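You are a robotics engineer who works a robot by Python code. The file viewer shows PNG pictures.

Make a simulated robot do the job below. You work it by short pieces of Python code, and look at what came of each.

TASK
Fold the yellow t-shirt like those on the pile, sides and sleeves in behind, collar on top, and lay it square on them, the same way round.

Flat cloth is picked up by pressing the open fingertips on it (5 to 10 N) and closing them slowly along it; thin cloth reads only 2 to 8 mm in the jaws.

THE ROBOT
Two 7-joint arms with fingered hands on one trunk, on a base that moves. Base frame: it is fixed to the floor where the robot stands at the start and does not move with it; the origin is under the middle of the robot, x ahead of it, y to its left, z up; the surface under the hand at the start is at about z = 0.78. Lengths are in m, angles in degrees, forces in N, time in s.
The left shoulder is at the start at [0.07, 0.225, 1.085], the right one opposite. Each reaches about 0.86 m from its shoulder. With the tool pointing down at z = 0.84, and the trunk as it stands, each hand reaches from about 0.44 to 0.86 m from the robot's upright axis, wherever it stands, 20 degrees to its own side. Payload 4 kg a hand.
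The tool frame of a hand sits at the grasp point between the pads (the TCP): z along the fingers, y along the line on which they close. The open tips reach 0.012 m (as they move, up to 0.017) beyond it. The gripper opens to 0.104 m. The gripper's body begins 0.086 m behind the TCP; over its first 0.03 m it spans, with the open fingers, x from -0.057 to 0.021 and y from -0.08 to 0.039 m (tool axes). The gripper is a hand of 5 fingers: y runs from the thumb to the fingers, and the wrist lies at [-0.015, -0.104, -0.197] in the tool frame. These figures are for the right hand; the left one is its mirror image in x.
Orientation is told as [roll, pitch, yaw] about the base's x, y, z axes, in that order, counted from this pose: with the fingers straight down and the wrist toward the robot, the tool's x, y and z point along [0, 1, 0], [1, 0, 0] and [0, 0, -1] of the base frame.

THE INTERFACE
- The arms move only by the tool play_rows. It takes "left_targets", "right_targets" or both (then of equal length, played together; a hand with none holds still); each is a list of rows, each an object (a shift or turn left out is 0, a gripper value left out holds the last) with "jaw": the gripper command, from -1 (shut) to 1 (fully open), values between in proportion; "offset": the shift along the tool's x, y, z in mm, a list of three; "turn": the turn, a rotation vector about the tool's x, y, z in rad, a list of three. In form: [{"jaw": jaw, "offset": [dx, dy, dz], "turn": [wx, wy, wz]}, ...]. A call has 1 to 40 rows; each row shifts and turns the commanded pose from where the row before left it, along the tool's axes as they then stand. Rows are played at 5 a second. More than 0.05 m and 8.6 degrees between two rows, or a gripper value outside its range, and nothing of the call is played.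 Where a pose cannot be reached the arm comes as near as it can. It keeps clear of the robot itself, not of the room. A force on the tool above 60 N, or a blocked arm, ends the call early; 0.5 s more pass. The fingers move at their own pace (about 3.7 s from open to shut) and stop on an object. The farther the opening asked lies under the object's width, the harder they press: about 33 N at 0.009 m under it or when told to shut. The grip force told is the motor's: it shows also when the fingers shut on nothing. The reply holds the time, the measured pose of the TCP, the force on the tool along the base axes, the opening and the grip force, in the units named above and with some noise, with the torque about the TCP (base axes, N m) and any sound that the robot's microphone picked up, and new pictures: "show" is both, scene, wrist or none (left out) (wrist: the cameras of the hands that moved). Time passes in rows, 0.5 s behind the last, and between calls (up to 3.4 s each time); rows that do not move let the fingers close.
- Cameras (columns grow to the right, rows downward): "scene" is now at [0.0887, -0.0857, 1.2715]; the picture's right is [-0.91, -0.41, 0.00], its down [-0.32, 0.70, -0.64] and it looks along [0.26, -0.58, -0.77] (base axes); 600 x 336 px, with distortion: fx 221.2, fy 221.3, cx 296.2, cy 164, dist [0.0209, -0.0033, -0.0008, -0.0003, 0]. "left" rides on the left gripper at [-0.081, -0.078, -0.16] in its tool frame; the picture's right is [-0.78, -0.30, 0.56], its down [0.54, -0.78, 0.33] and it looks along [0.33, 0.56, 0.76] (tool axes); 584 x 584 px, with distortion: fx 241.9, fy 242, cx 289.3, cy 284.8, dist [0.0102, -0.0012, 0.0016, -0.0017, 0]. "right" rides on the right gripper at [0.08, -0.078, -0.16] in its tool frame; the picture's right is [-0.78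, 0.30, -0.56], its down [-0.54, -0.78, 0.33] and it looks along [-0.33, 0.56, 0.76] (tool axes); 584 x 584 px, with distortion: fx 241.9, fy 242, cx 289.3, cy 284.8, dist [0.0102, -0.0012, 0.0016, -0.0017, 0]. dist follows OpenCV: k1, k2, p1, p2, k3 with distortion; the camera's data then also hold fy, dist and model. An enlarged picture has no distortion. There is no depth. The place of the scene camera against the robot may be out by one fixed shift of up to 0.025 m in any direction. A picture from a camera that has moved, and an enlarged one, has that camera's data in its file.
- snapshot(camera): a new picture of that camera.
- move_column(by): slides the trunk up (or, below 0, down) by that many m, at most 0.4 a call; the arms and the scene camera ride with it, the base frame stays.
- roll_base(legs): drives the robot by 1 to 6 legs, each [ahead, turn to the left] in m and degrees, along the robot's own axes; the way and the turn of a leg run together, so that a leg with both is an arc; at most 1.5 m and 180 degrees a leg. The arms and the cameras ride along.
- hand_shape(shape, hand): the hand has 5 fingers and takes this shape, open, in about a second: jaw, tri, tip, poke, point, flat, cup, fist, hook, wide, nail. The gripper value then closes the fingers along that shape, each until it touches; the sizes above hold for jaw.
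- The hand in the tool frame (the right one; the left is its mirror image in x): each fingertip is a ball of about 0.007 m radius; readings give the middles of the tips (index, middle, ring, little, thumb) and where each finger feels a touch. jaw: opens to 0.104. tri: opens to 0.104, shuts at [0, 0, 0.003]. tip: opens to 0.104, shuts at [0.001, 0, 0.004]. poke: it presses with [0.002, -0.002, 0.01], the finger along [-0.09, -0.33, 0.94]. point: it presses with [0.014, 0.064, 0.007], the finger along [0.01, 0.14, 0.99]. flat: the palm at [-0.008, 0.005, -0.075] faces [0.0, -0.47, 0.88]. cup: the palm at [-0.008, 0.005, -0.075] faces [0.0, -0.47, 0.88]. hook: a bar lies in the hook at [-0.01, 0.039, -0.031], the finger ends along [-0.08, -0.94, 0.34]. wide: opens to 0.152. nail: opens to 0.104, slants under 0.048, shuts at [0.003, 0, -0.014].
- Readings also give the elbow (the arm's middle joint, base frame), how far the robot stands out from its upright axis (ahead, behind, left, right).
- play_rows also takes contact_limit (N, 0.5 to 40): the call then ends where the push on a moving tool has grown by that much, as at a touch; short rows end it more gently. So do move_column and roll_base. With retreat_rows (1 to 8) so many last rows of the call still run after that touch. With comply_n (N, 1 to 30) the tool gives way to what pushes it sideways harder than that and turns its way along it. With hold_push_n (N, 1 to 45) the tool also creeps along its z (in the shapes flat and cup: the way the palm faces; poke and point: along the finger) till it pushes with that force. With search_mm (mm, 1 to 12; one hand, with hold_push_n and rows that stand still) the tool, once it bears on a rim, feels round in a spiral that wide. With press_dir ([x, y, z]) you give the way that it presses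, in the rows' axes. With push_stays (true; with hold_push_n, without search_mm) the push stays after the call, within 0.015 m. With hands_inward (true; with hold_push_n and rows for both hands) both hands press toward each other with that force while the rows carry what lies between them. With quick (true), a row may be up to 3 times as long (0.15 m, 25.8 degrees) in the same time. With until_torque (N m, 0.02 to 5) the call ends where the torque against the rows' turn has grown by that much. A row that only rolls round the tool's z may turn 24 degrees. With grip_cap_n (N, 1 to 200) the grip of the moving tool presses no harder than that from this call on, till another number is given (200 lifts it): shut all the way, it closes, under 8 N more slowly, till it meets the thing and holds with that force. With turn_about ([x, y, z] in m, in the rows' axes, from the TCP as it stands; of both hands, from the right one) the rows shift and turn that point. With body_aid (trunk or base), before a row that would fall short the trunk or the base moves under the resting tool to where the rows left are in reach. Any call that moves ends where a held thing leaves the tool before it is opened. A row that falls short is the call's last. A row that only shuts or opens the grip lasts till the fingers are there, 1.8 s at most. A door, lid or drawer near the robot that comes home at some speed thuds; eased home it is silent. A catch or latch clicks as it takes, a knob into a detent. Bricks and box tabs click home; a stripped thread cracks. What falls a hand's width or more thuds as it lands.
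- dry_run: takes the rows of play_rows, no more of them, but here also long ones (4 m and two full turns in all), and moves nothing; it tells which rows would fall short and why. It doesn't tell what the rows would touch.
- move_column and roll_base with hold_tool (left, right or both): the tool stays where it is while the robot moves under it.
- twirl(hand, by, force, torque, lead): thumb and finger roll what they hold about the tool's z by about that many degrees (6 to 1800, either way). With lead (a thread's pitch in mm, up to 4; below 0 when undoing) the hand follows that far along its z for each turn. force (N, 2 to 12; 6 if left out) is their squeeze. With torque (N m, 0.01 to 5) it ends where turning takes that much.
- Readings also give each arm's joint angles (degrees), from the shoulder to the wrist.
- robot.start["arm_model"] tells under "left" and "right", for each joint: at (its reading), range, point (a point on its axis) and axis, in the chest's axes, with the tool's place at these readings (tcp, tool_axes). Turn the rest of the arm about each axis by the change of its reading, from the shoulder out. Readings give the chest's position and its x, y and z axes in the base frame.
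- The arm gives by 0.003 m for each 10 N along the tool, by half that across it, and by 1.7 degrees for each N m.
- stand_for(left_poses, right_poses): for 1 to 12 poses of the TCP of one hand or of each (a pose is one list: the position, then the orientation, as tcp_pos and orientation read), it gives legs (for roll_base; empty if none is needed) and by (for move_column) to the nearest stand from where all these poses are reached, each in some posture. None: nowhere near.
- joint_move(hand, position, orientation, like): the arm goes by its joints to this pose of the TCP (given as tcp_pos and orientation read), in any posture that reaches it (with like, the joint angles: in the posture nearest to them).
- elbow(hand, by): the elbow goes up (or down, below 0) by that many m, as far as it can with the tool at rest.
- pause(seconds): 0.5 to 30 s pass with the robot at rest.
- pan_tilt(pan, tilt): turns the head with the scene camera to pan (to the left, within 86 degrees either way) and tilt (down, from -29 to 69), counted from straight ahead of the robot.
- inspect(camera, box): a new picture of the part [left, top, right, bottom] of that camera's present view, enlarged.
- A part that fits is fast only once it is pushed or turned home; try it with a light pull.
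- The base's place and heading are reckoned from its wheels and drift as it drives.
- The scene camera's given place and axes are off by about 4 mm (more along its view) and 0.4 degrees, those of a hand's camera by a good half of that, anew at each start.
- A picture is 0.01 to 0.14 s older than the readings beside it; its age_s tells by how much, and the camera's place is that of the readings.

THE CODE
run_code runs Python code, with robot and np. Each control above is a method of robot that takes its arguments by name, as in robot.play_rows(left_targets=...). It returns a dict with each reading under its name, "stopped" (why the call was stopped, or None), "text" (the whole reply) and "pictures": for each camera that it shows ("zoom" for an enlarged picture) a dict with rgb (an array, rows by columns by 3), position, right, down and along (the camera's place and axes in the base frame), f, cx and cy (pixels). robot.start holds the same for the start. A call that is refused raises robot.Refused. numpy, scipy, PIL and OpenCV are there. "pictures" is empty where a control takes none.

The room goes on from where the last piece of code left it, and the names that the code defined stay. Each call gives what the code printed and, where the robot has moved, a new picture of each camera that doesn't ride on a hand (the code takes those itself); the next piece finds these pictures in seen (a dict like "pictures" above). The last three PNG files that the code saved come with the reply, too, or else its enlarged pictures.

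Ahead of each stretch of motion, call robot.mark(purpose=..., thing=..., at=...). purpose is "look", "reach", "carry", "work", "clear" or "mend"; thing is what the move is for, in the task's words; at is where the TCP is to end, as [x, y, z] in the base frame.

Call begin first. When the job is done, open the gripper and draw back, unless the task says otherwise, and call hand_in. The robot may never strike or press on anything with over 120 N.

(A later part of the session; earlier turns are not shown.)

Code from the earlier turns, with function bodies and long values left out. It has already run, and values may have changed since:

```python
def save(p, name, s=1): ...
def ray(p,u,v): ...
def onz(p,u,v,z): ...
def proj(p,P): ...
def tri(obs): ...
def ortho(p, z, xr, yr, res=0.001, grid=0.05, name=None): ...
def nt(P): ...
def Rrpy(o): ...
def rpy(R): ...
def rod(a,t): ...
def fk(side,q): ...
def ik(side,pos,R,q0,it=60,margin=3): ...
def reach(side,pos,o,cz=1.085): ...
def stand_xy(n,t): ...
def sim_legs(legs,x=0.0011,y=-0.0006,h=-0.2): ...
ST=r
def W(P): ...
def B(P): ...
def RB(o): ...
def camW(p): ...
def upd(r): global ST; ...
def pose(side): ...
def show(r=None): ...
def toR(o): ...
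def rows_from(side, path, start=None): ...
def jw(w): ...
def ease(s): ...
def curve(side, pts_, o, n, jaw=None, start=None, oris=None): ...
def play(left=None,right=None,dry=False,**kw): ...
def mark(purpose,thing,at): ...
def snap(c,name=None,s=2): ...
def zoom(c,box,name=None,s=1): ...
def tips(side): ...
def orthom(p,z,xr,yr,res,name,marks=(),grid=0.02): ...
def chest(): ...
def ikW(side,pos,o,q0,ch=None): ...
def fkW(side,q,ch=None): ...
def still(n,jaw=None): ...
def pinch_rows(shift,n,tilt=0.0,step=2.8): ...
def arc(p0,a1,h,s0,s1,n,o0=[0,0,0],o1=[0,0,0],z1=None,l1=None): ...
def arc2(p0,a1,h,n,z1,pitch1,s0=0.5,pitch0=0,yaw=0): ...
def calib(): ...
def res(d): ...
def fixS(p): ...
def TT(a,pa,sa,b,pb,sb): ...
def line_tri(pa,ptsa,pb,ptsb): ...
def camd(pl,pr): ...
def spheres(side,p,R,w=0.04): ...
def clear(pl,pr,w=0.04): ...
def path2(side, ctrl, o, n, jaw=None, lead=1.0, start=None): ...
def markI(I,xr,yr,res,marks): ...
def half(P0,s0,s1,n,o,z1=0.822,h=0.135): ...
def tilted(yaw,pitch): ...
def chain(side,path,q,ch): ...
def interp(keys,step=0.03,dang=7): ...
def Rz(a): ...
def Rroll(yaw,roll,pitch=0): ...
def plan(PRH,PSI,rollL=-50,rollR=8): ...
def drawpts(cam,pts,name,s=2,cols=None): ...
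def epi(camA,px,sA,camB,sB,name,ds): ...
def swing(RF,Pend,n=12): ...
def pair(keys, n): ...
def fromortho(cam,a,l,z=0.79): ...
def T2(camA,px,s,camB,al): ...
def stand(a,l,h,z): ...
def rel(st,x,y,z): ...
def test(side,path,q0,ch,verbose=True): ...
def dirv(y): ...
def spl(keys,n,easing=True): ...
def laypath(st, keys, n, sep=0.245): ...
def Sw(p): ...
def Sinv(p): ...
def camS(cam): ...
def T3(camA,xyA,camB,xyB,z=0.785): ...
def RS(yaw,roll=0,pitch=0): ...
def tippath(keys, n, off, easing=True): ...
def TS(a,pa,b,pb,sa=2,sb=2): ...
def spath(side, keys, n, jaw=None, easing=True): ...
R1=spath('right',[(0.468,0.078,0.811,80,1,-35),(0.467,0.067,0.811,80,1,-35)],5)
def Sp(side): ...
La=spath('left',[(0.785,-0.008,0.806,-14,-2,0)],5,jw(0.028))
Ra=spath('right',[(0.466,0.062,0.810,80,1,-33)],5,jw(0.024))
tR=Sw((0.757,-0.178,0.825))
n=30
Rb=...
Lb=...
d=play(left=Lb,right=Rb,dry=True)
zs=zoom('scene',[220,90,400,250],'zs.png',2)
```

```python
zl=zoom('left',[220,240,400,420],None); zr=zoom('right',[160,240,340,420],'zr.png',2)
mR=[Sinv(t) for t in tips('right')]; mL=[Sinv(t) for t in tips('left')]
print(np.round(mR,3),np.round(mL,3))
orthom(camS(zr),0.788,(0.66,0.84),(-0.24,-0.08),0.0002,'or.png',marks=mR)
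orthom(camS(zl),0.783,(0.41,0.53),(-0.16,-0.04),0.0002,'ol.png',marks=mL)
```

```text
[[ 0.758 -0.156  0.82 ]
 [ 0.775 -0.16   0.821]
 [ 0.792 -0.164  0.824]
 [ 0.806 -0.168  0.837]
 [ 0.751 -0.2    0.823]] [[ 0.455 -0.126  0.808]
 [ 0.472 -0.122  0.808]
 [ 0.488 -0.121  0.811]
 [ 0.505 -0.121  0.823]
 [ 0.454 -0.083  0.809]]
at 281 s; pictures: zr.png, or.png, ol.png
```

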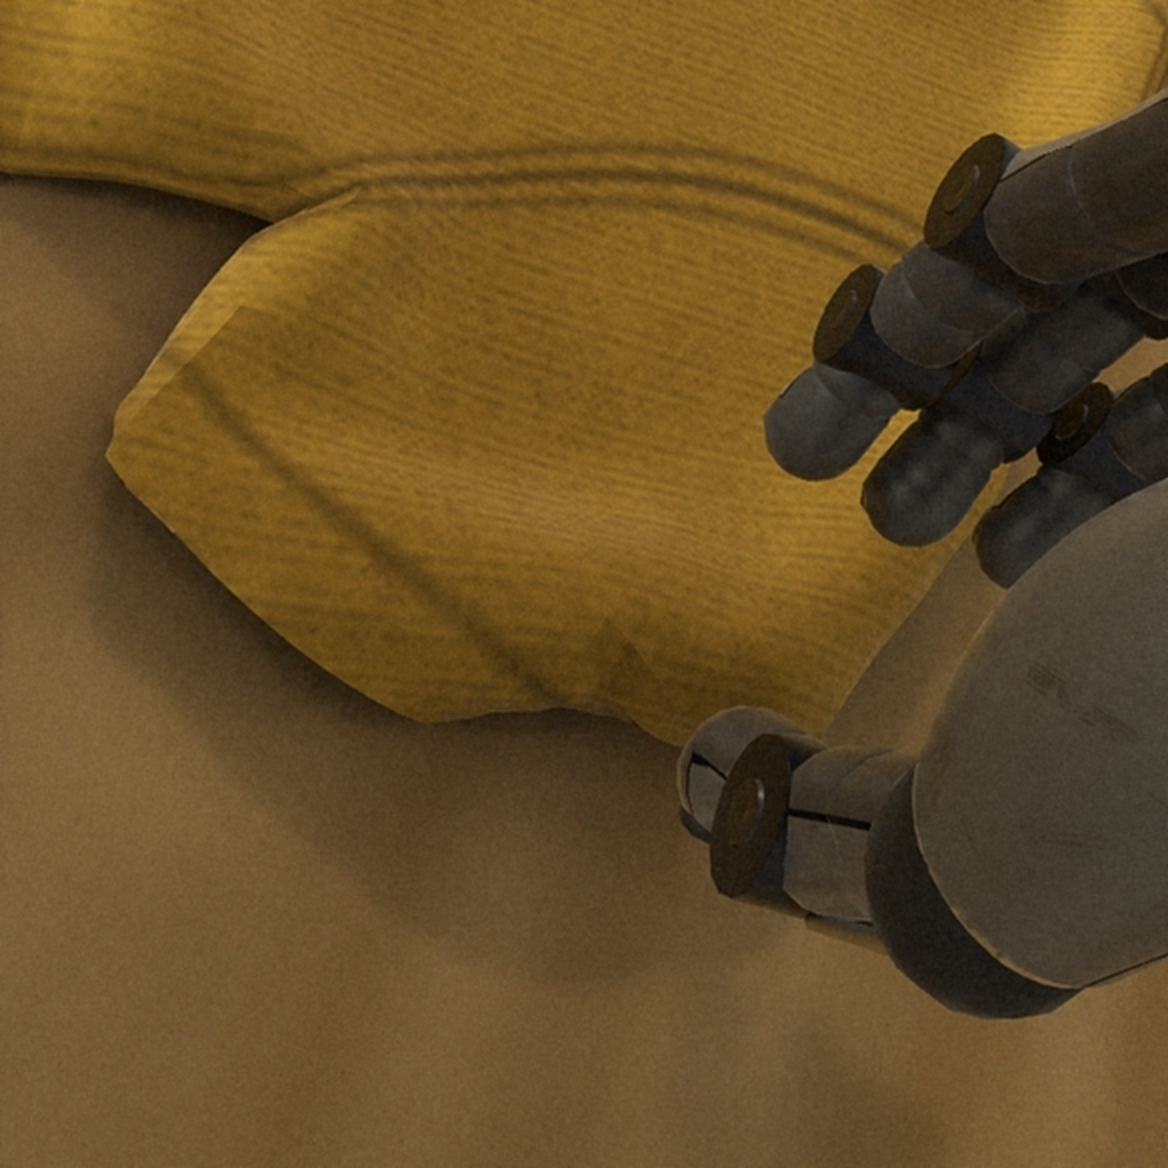

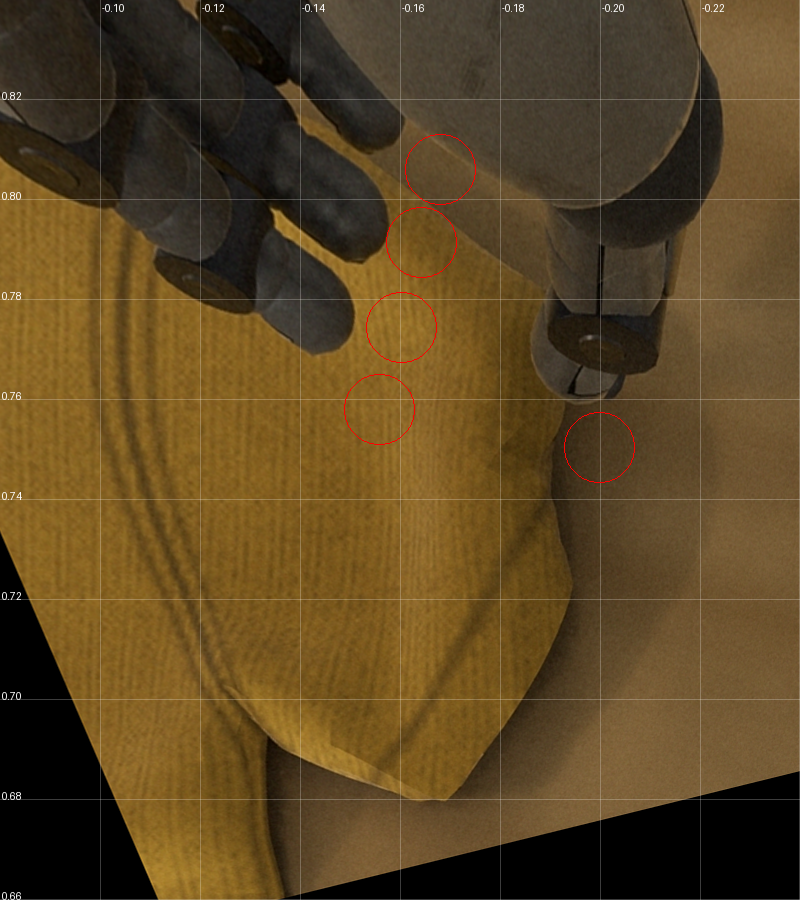

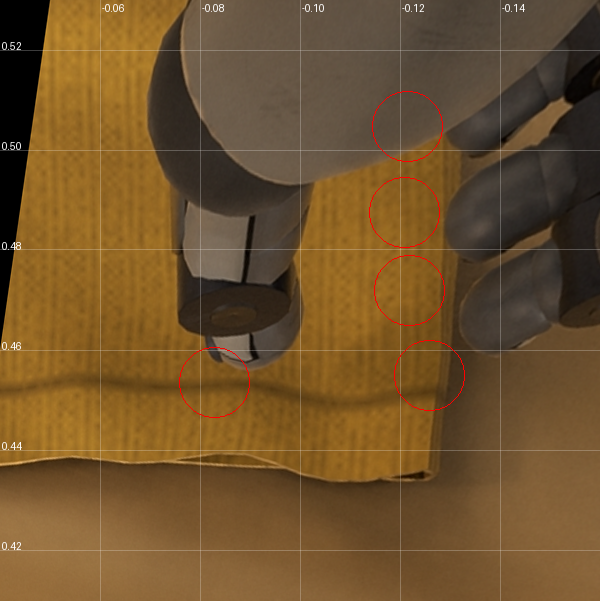

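```python
L1=spath('left',[(0.457,-0.113,0.7965,-86,-1,1)],5); R1=spath('right',[(0.752,-0.174,0.7975,78,0,-1.5)],5)
r=play(left=L1,right=R1)
r=upd(robot.play_rows(left_targets=still(6),right_targets=still(6),hold_push_n=7)); show(r)
print(np.round([Sinv(t) for t in tips('left')],4),np.round([Sinv(t) for t in tips('right')],4))
r=upd(robot.play_rows(left_targets=pinch_rows(0,9),right_targets=pinch_rows(0,9),hold_push_n=7,grip_cap_n=14)); show(r)
print(np.round(ST['left_fingertips'],4),np.round(ST['right_fingertips'],4))
zl=zoom('left',[220,240,400,420],'zl.png',2); zr=zoom('right',[180,240,360,420],'zr.png',2)
```

```text
t 282.5 stopped None
left pos [ 0.4391 -0.1154  0.7965] rpy [ -0.8   1.2 -71.4] F [-0.3 -0.7 -0.1] w 0.0267 gf 0.2 q [79.1, 15.5, -100.1, 108.9, 68.9, -46.0, 12.9] elb [0.356 0.284 1.048]
right pos [ 0.7401 -0.1004  0.7975] rpy [ 0.1 -1.5 92.6] F [-0.6 -1.1 -1.8] w 0.0301 gf 0.1 q [79.3, 29.4, -92.2, 49.0, 124.8, -61.2, -71.4] elb [ 0.499 -0.365  1.056]
stops so far: 1
t 284.2 stopped None
left pos [ 0.4393 -0.1163  0.7923] rpy [ -0.6   1.  -71.4] F [-0.  -0.2  6.5] w 0.0285 gf 0.2 q [78.5, 15.4, -100.4, 108.4, 68.2, -45.6, 12.8] elb [0.356 0.283 1.044]
right pos [ 0.7404 -0.1001  0.7929] rpy [-0.2 -1.7 92.5] F [-1.2 -2.7  7.3] w 0.0297 gf 0.1 q [78.5, 29.0, -91.7, 48.1, 124.7, -61.0, -72.1] elb [ 0.499 -0.363  1.052]
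stops so far: 1
[[ 0.4523 -0.1341  0.7882]
 [ 0.4696 -0.1319  0.7882]
 [ 0.4852 -0.1326  0.7916]
 [ 0.502  -0.1349  0.8035]
 [ 0.4542 -0.0933  0.7894]] [[ 0.751  -0.1514  0.7888]
 [ 0.7679 -0.1555  0.7894]
 [ 0.7854 -0.1567  0.7931]
 [ 0.7998 -0.1592  0.8064]
 [ 0.7479 -0.197   0.7895]]
t 287.7 stopped None
left pos [ 0.4387 -0.1159  0.7932] rpy [ -0.6   1.1 -71.4] F [-2.   0.   7.2] w 0.0 gf 13.6 q [78.6, 15.4, -100.3, 108.5, 68.3, -45.7, 12.8] elb [0.356 0.283 1.045]
right pos [ 0.74   -0.0988  0.7934] rpy [-0.3 -1.7 92.5] F [ 0.4 -0.   7. ] w 0.0 gf 13.6 q [78.5, 29.0, -91.6, 48.3, 124.7, -60.8, -72.0] elb [ 0.499 -0.363  1.052]
stops so far: 1
[[-0.0058  0.0018  0.0043]
 [ 0.0111  0.0012  0.0047]
 [ 0.0271 -0.0004  0.0005]
 [ 0.0421  0.0029 -0.0125]
 [ 0.0009 -0.009   0.0041]] [[ 0.0068  0.004   0.0045]
 [-0.0105  0.0031  0.0037]
 [-0.0272 -0.0005 -0.0003]
 [-0.0427  0.0016 -0.0114]
 [ 0.0011 -0.0094  0.0042]]
at 288 s; pictures: scene, zl.png, zr.png
```

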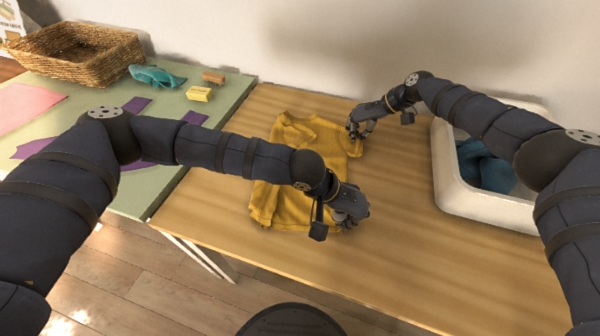

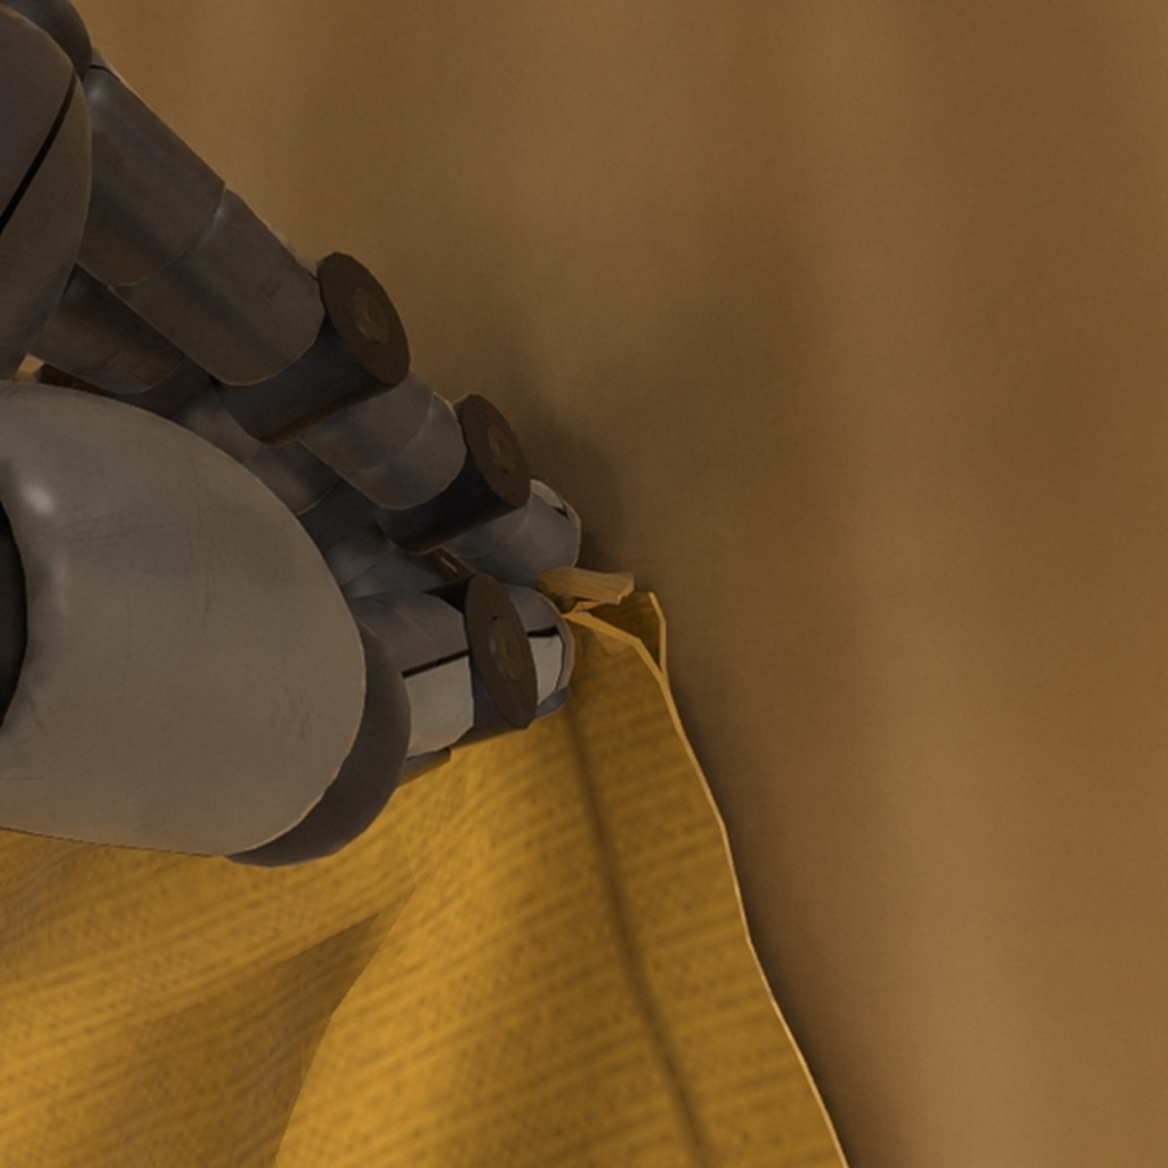

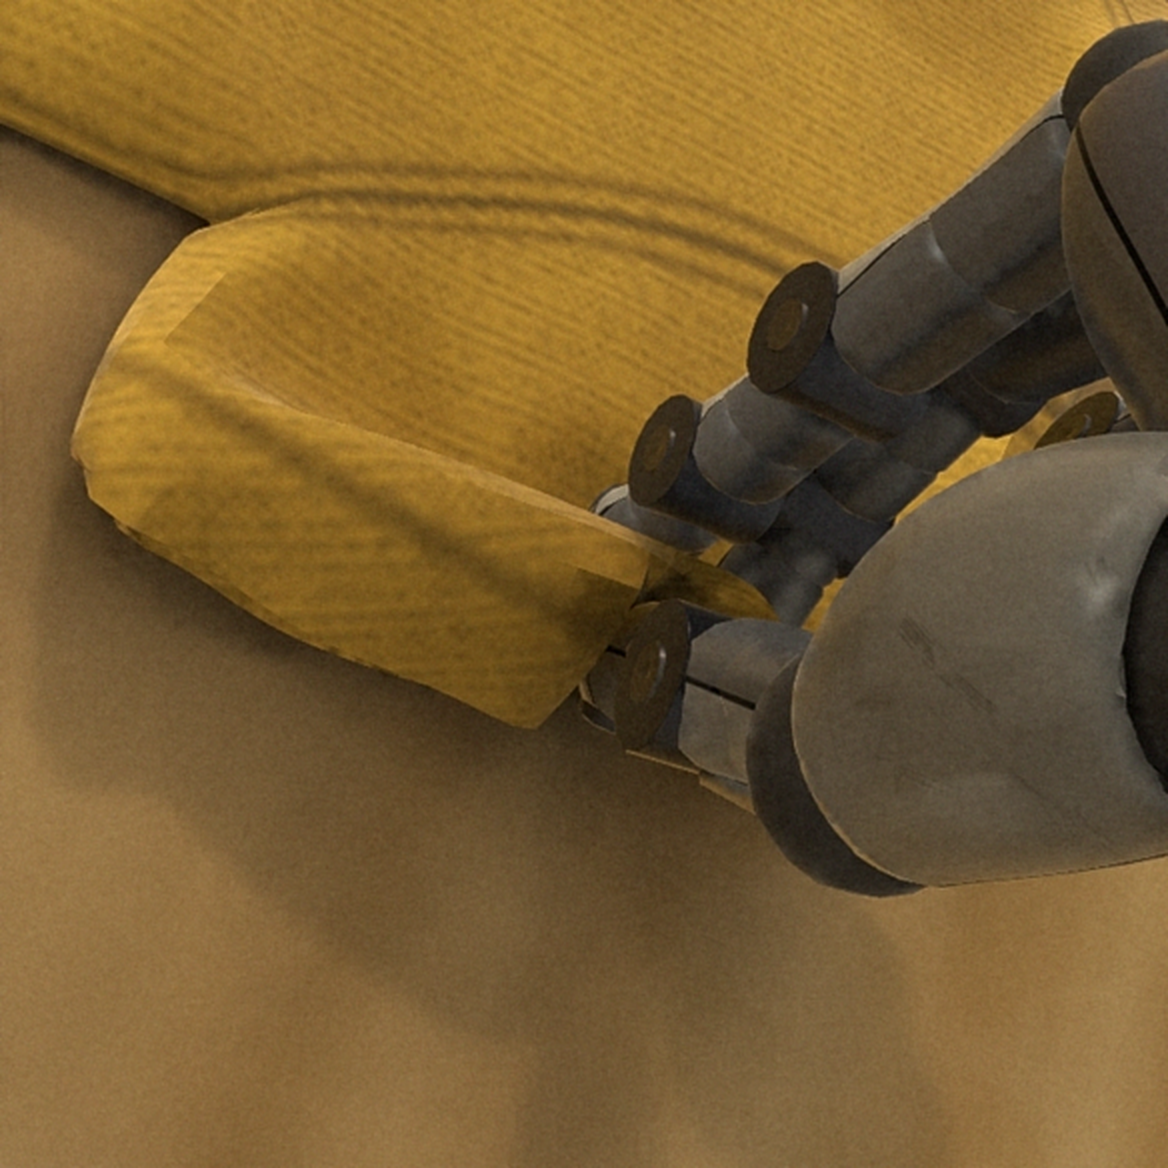

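```python
R1=spath('right',[(0.753,-0.158,0.825,78,0,-3),(0.755,-0.115,0.858,76,0,-3),(0.757,-0.06,0.868,73,0,0),(0.759,-0.01,0.85,70,0,3),(0.761,0.02,0.822,68,0,5)],18)
L1=spath('left',[(0.457,-0.106,0.813,-86,-1,-3),(0.457,-0.085,0.828,-86,-1,-10),(0.458,-0.055,0.833,-86,-1,-18),(0.458,-0.03,0.826,-86,-1,-26),(0.458,-0.012,0.813,-86,-1,-32)],18)
print(clear(L1,R1,w=0.0)); d=play(left=L1,right=R1,dry=True); assert 'every row' in d['text'] and clear(L1,R1,w=0.0).min()>0.02
mark('work','fold the right side and sleeve of the yellow t-shirt in',R1[-1][0])
r=play(left=L1,right=R1)
zl=snap('left'); zr=snap('right','zr.png'); zs=zoom('scene',[220,90,400,250],'zs.png',2)
ortho(camS(fixS(zs)),0.787,(0.40,0.92),(-0.20,0.20),res=0.00045,grid=0.02,name='os.png')
```

```text
[0.162 0.164 0.165 0.166 0.167 0.167 0.167 0.165 0.163 0.162 0.16  0.158
 0.156 0.154 0.153 0.151 0.15  0.149]
every row is in reach
left fingertips at the last pose, as now bent (base frame): [[0.234, -0.518, 0.806], [0.251, -0.519, 0.806], [0.267, -0.518, 0.807], [0.284, -0.514, 0.819], [0.242, -0.51, 0.8]]
right fingertips at the last pose, as now bent (base frame): [[0.54, -0.526, 0.811], [0.555, -0.535, 0.812], [0.567, -0.548, 0.816], [0.582, -0.552, 0.828], [0.538, -0.54, 0.813]]
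t 291.8 stopped None
left pos [ 0.4155 -0.0172  0.8088] rpy [ -1.3 -32.2 -71.2] F [ 0.   0.2 -1. ] w 0.0 gf 13.1 q [56.1, 49.6, -88.4, 118.4, 112.3, -18.2, -56.5] elb [0.191 0.416 0.987]
right pos [0.7    0.0883 0.8158] rpy [ 0.3  5.  82.6] F [ 0.5 -1.4 -1.5] w 0.0 gf 14.0 q [84.7, 5.5, -100.2, 42.9, 114.4, -52.5, -39.1] elb [ 0.501 -0.227  1.08 ]
stops so far: 1
at 292 s; pictures: scene, zr.png, zs.png, os.png
```

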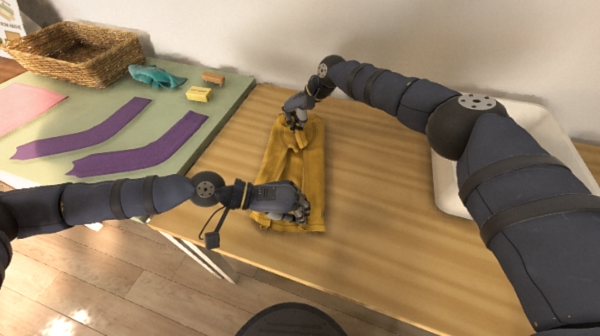

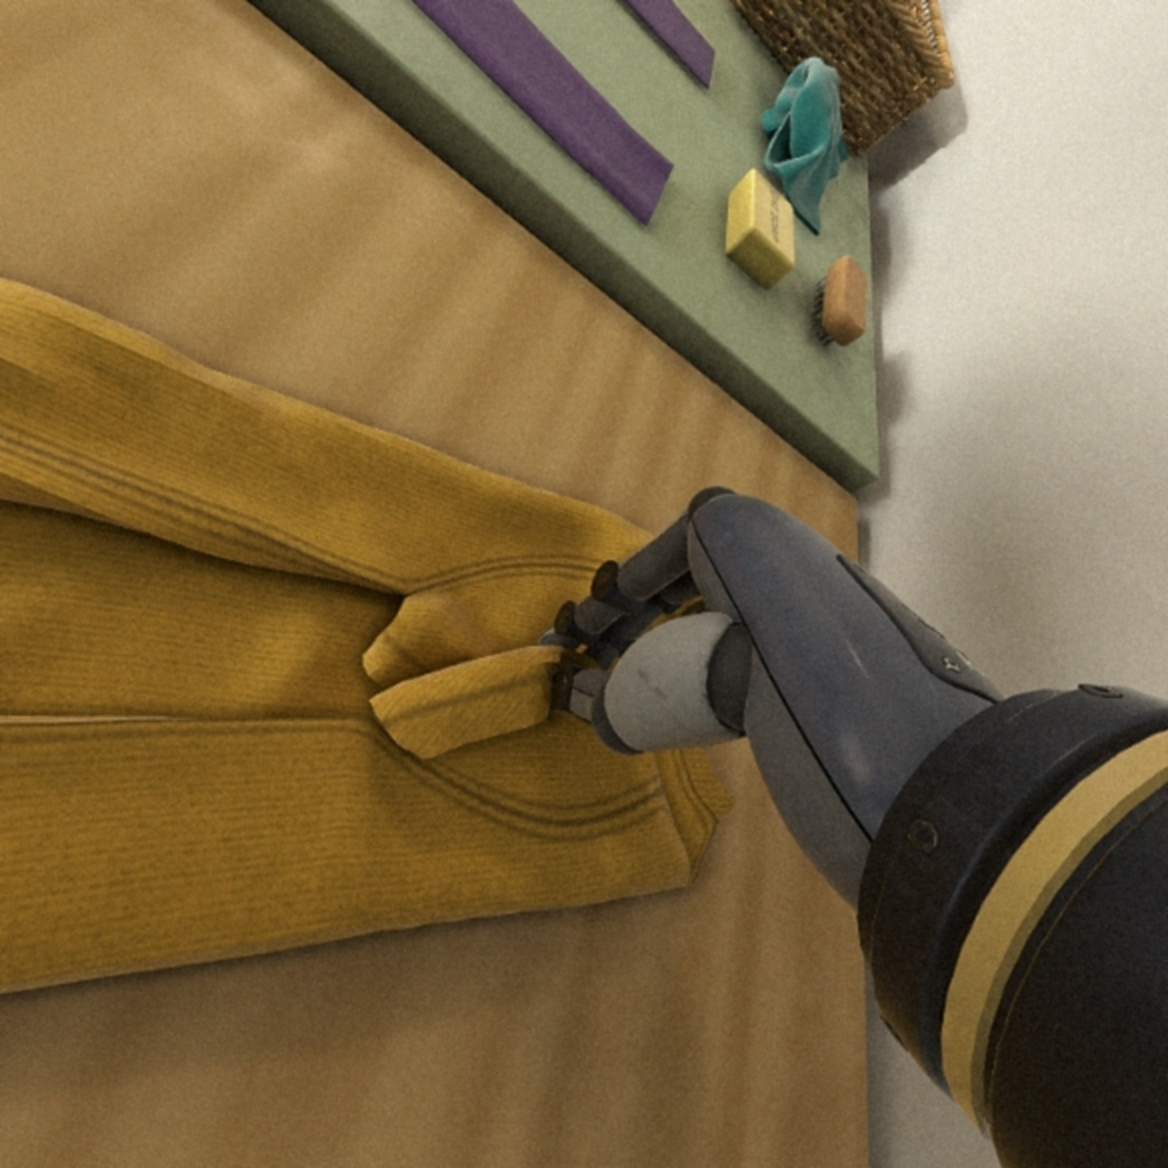

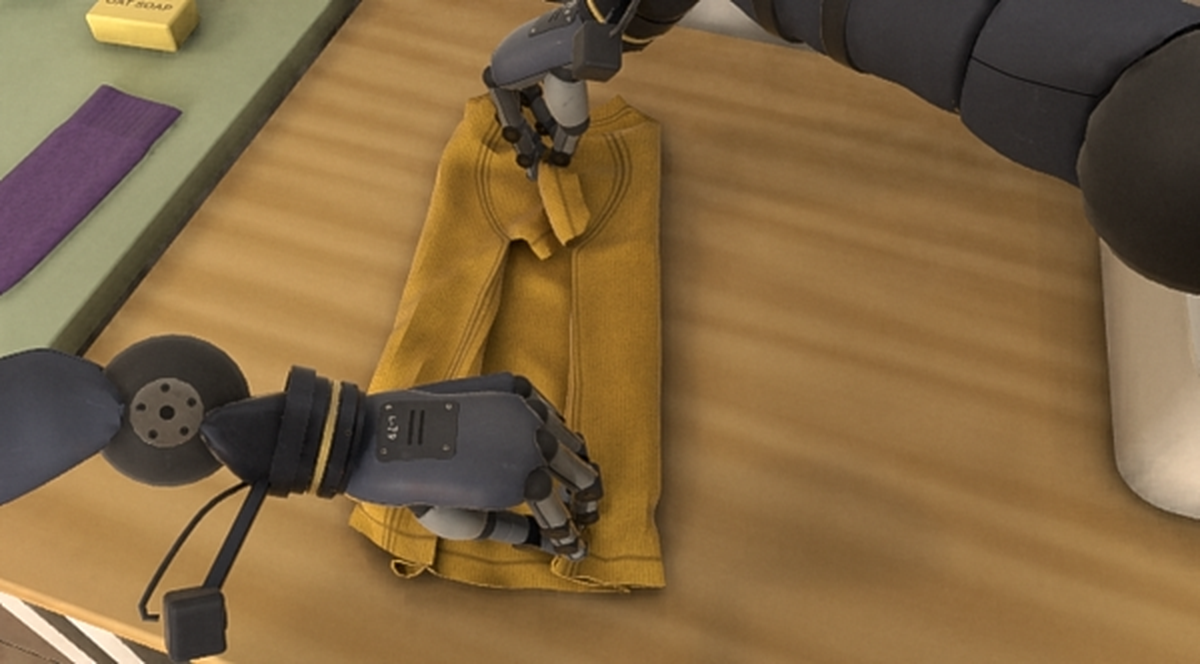

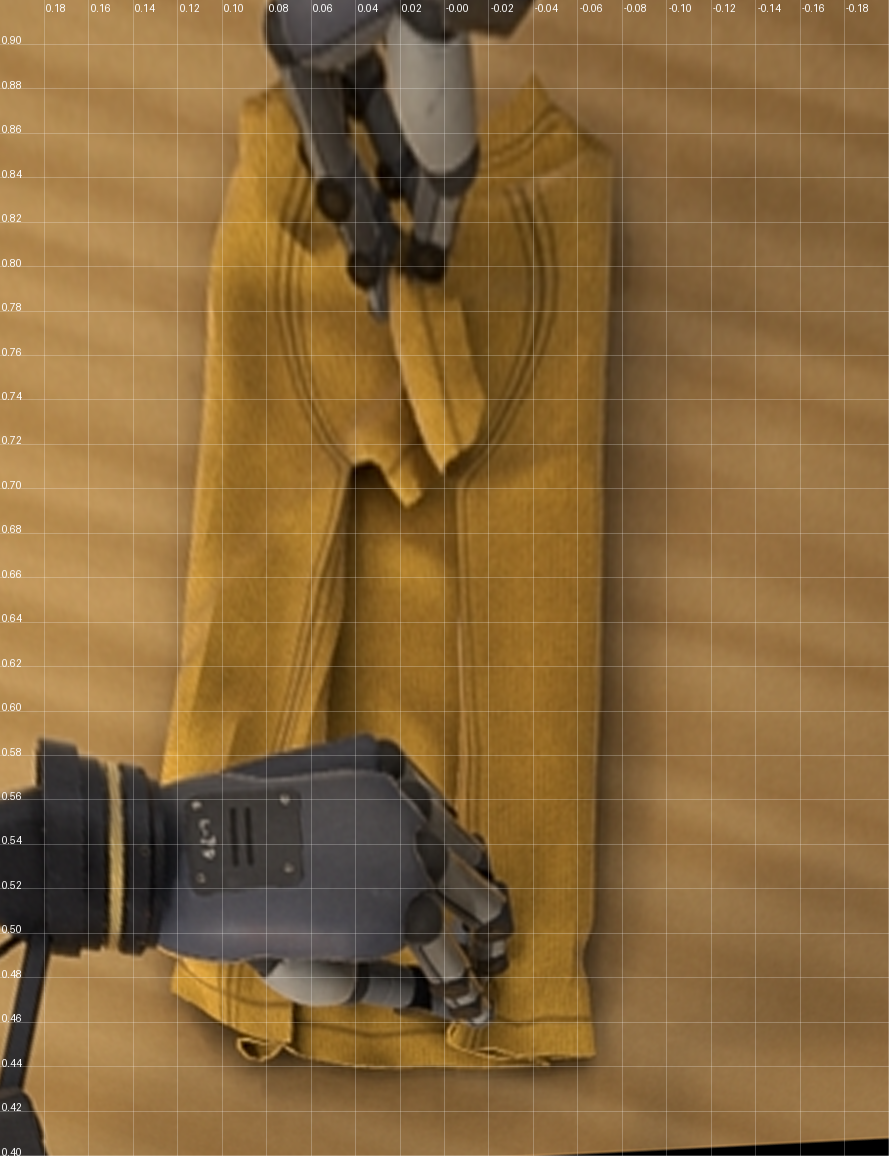

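```python
R1=spath('right',[(0.762,0.032,0.817,68,0,5)],6)
L1=spath('left',[(0.457,0.004,0.811,-86,-1,-32),(0.456,0.018,0.809,-86,-1,-32)],6)
d=play(left=L1,right=R1,dry=True); assert 'every row' in d['text'] and clear(L1,R1,w=0.0).min()>0.02
r=play(left=L1,right=R1)
zs=zoom('scene',[220,90,400,250],None)
ortho(camS(fixS(zs)),0.787,(0.40,0.92),(-0.20,0.20),res=0.00045,grid=0.02,name='os.png')
```

```text
every row is in reach
left fingertips at the last pose, as now bent (base frame): [[0.236, -0.488, 0.807], [0.253, -0.489, 0.806], [0.269, -0.488, 0.808], [0.286, -0.484, 0.819], [0.244, -0.479, 0.801]]
right fingertips at the last pose, as now bent (base frame): [[0.543, -0.511, 0.812], [0.559, -0.522, 0.813], [0.571, -0.535, 0.818], [0.586, -0.539, 0.83], [0.542, -0.527, 0.816]]
t 293.6 stopped None
left pos [0.4047 0.0111 0.8091] rpy [ -1.3 -32.2 -71.3] F [ 0.4 -2.1  0. ] w 0.0 gf 13.8 q [52.9, 54.8, -84.8, 119.6, 119.3, -21.5, -65.1] elb [0.163 0.429 0.99 ]
right pos [0.6977 0.1018 0.8174] rpy [ 0.3  5.  82.6] F [ 0.2 -0.9 -2. ] w 0.0 gf 14.0 q [84.5, 3.1, -99.7, 40.2, 114.2, -53.0, -39.1] elb [ 0.498 -0.213  1.079]
stops so far: 1
at 294 s; pictures: scene, os.png
```

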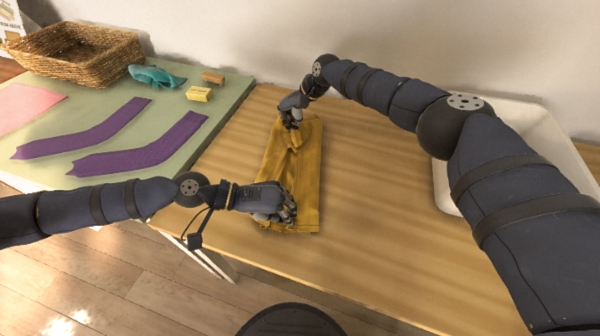

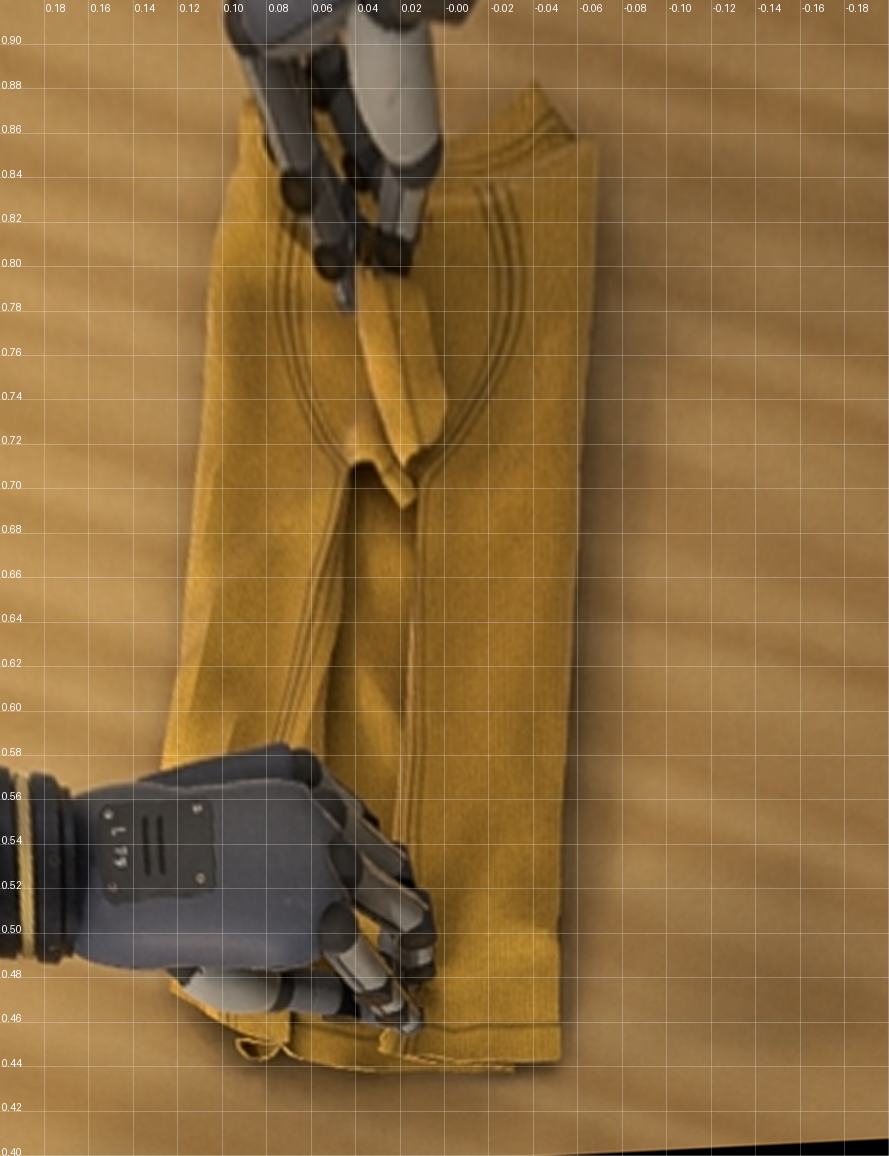

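```python
mark('clear','right side of the yellow t-shirt',Sw((0.80,0.0,0.87)))
La=spath('left',[(0.456,0.023,0.808,-86,-1,-30)],5,jw(0.024))
Ra=spath('right',[(0.762,0.036,0.818,68,0,0)],5,jw(0.03))
r=play(left=La,right=Ra)
n=28
Lb=spath('left',[(0.456,0.048,0.812,-86,-1,-28),(0.46,0.08,0.84,-82,-1,-24),(0.52,0.15,0.885,-62,-4,-12),(0.68,0.17,0.90,-35,-8,-4),(0.80,0.13,0.885,-20,-9,0),(0.835,0.088,0.86,-16,-9,0)],n,jw(0.032))
Rb=spath('right',[(0.762,0.06,0.817,68,0,-4),(0.762,0.078,0.826,66,0,-5),(0.765,0.06,0.87,60,0,-3),(0.79,-0.01,0.89,42,4,0),(0.82,-0.055,0.88,24,8,0),(0.835,-0.06,0.86,16,9,0)],n,jw(0.032))
print(clear(Lb,Rb,w=0.033)); d=play(left=Lb,right=Rb,dry=True); assert 'every row' in d['text'] and clear(Lb,Rb,w=0.033).min()>0.015
mark('reach','both shoulders of the yellow t-shirt',Sw((0.84,0.013,0.80)))
r=play(left=Lb,right=Rb)
zl=snap('left','zl.png'); zr=snap('right','zr.png'); zs=zoom('scene',[220,90,400,250],'zs.png',2)
```

```text
t 295.4 stopped None
left pos [0.4039 0.016  0.8078] rpy [ -0.8 -29.5 -71.5] F [-0.1 -1.3 -1. ] w 0.0246 gf 0.1 q [56.7, 55.2, -88.2, 120.4, 114.8, -21.1, -59.5] elb [0.167 0.432 1.002]
right pos [0.6974 0.1049 0.8183] rpy [-0.5 -0.1 82.6] F [ 0.1  0.2 -1.6] w 0.0292 gf 0.2 q [83.5, 7.0, -98.0, 46.3, 113.7, -47.6, -39.0] elb [ 0.502 -0.236  1.073]
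stops so far: 1
[0.152 0.152 0.152 0.149 0.143 0.137 0.133 0.131 0.132 0.135 0.136 0.131
 0.128 0.129 0.133 0.14  0.142 0.141 0.139 0.127 0.116 0.106 0.096 0.084
 0.072 0.059 0.048 0.039]
every row is in reach
left fingertips at the last pose, as now bent (base frame): [[0.643, -0.49, 0.857], [0.65, -0.475, 0.855], [0.657, -0.46, 0.855], [0.666, -0.445, 0.866], [0.61, -0.468, 0.857]]
right fingertips at the last pose, as now bent (base frame): [[0.626, -0.612, 0.857], [0.628, -0.629, 0.854], [0.63, -0.645, 0.856], [0.635, -0.662, 0.866], [0.582, -0.624, 0.857]]
t 301.8 stopped None
left pos [0.7547 0.174  0.8604] rpy [-9.1 -0.1 -1.6] F [ 0.4  0.2 -0.5] w 0.0315 gf 0.0 q [84.4, 18.8, -90.8, 51.7, 83.1, -46.8, 21.8] elb [0.352 0.301 1.083]
right pos [0.7917 0.031  0.8595] rpy [ 8.9  0.2 30.5] F [-0.3 -0.  -0.8] w 0.0315 gf 0.0 q [95.0, 12.5, -117.6, 49.7, 106.1, -36.0, 23.2] elb [ 0.509 -0.269  1.133]
stops so far: 1
at 302 s; pictures: scene, zl.png, zr.png, zs.png
```

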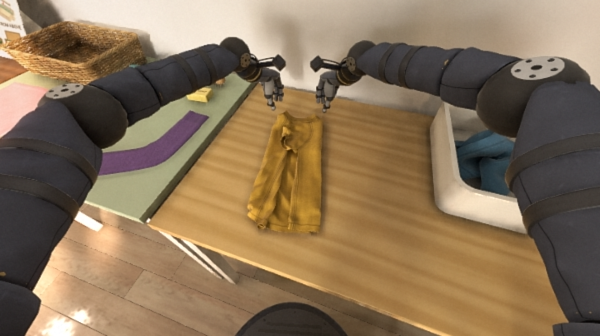

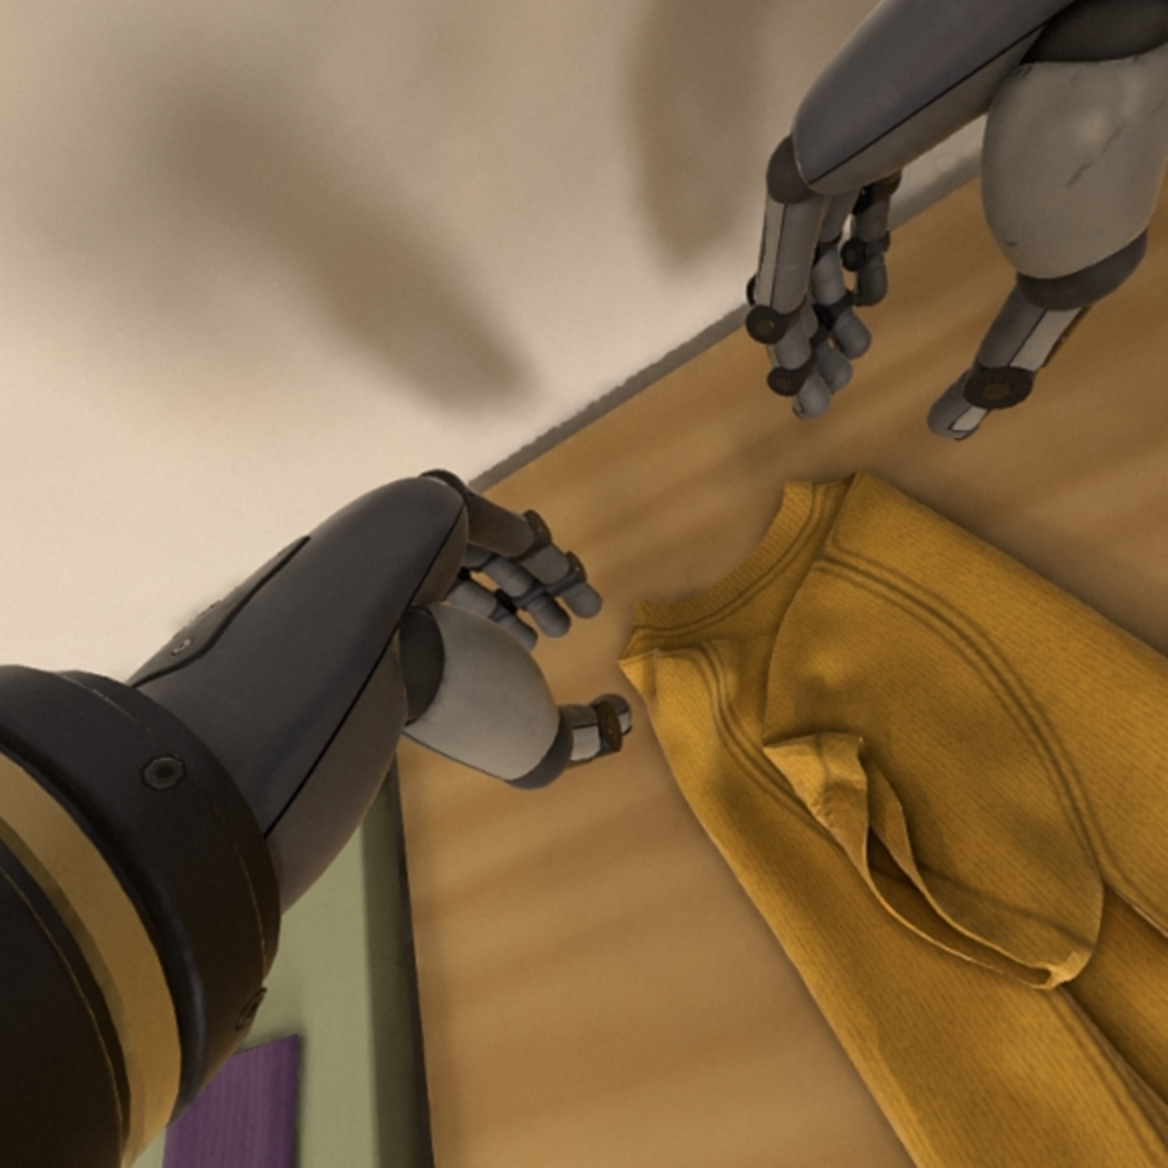

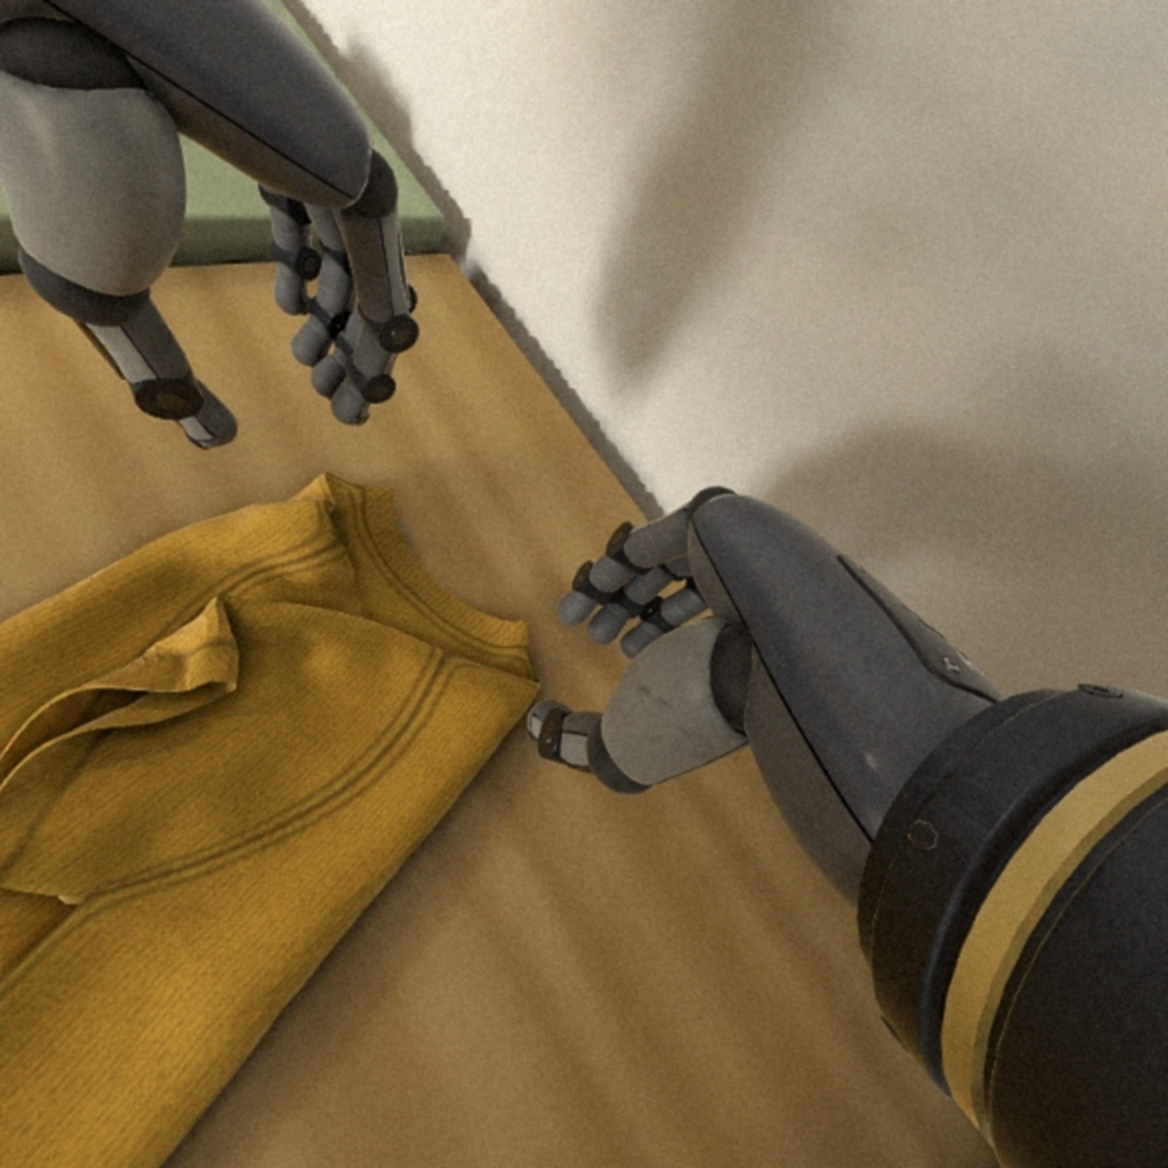

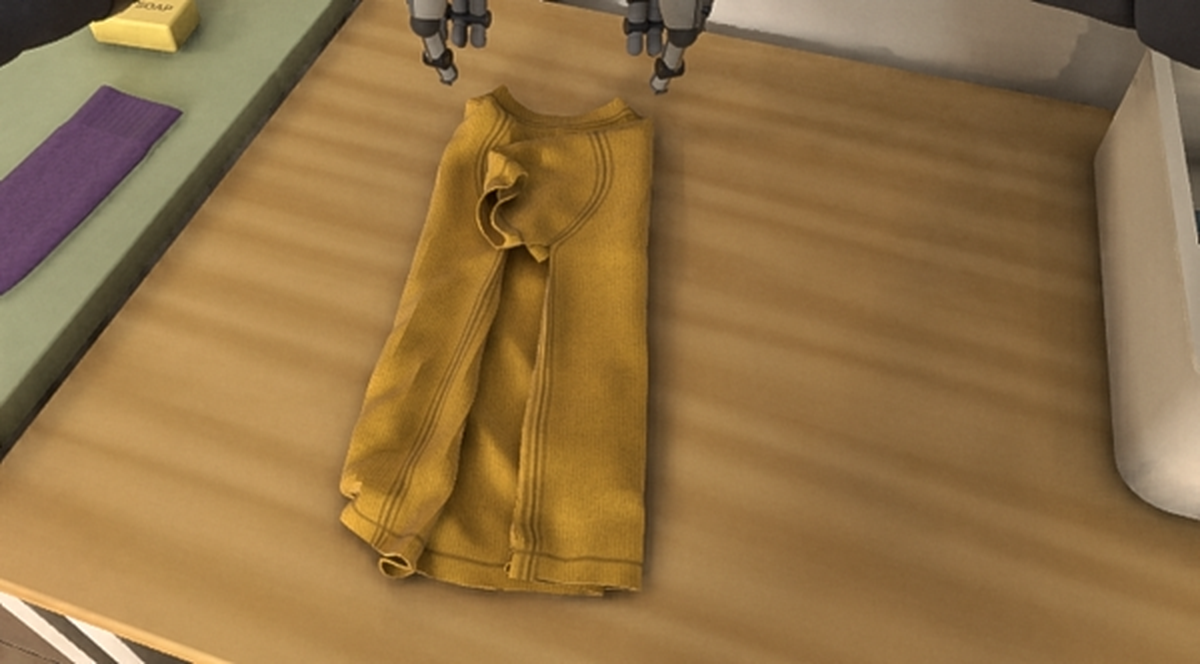

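```python
zl=zoom('left',[290,220,584,514],None); zr=zoom('right',[0,220,290,510],None); zs=zoom('scene',[235,105,335,240],None); zsf=fixS(zs)
ortho(camS(zsf),0.787,(0.40,0.92),(-0.12,0.18),res=0.00045,grid=0.02,name='os.png')
ortho(camS(zl),0.787,(0.66,0.90),(-0.10,0.14),res=0.00025,grid=0.02,name='ol.png')
ortho(camS(zr),0.787,(0.66,0.90),(-0.10,0.14),res=0.00025,grid=0.02,name='or.png')
```

```text
at 302 s; pictures: os.png, ol.png, or.png
```

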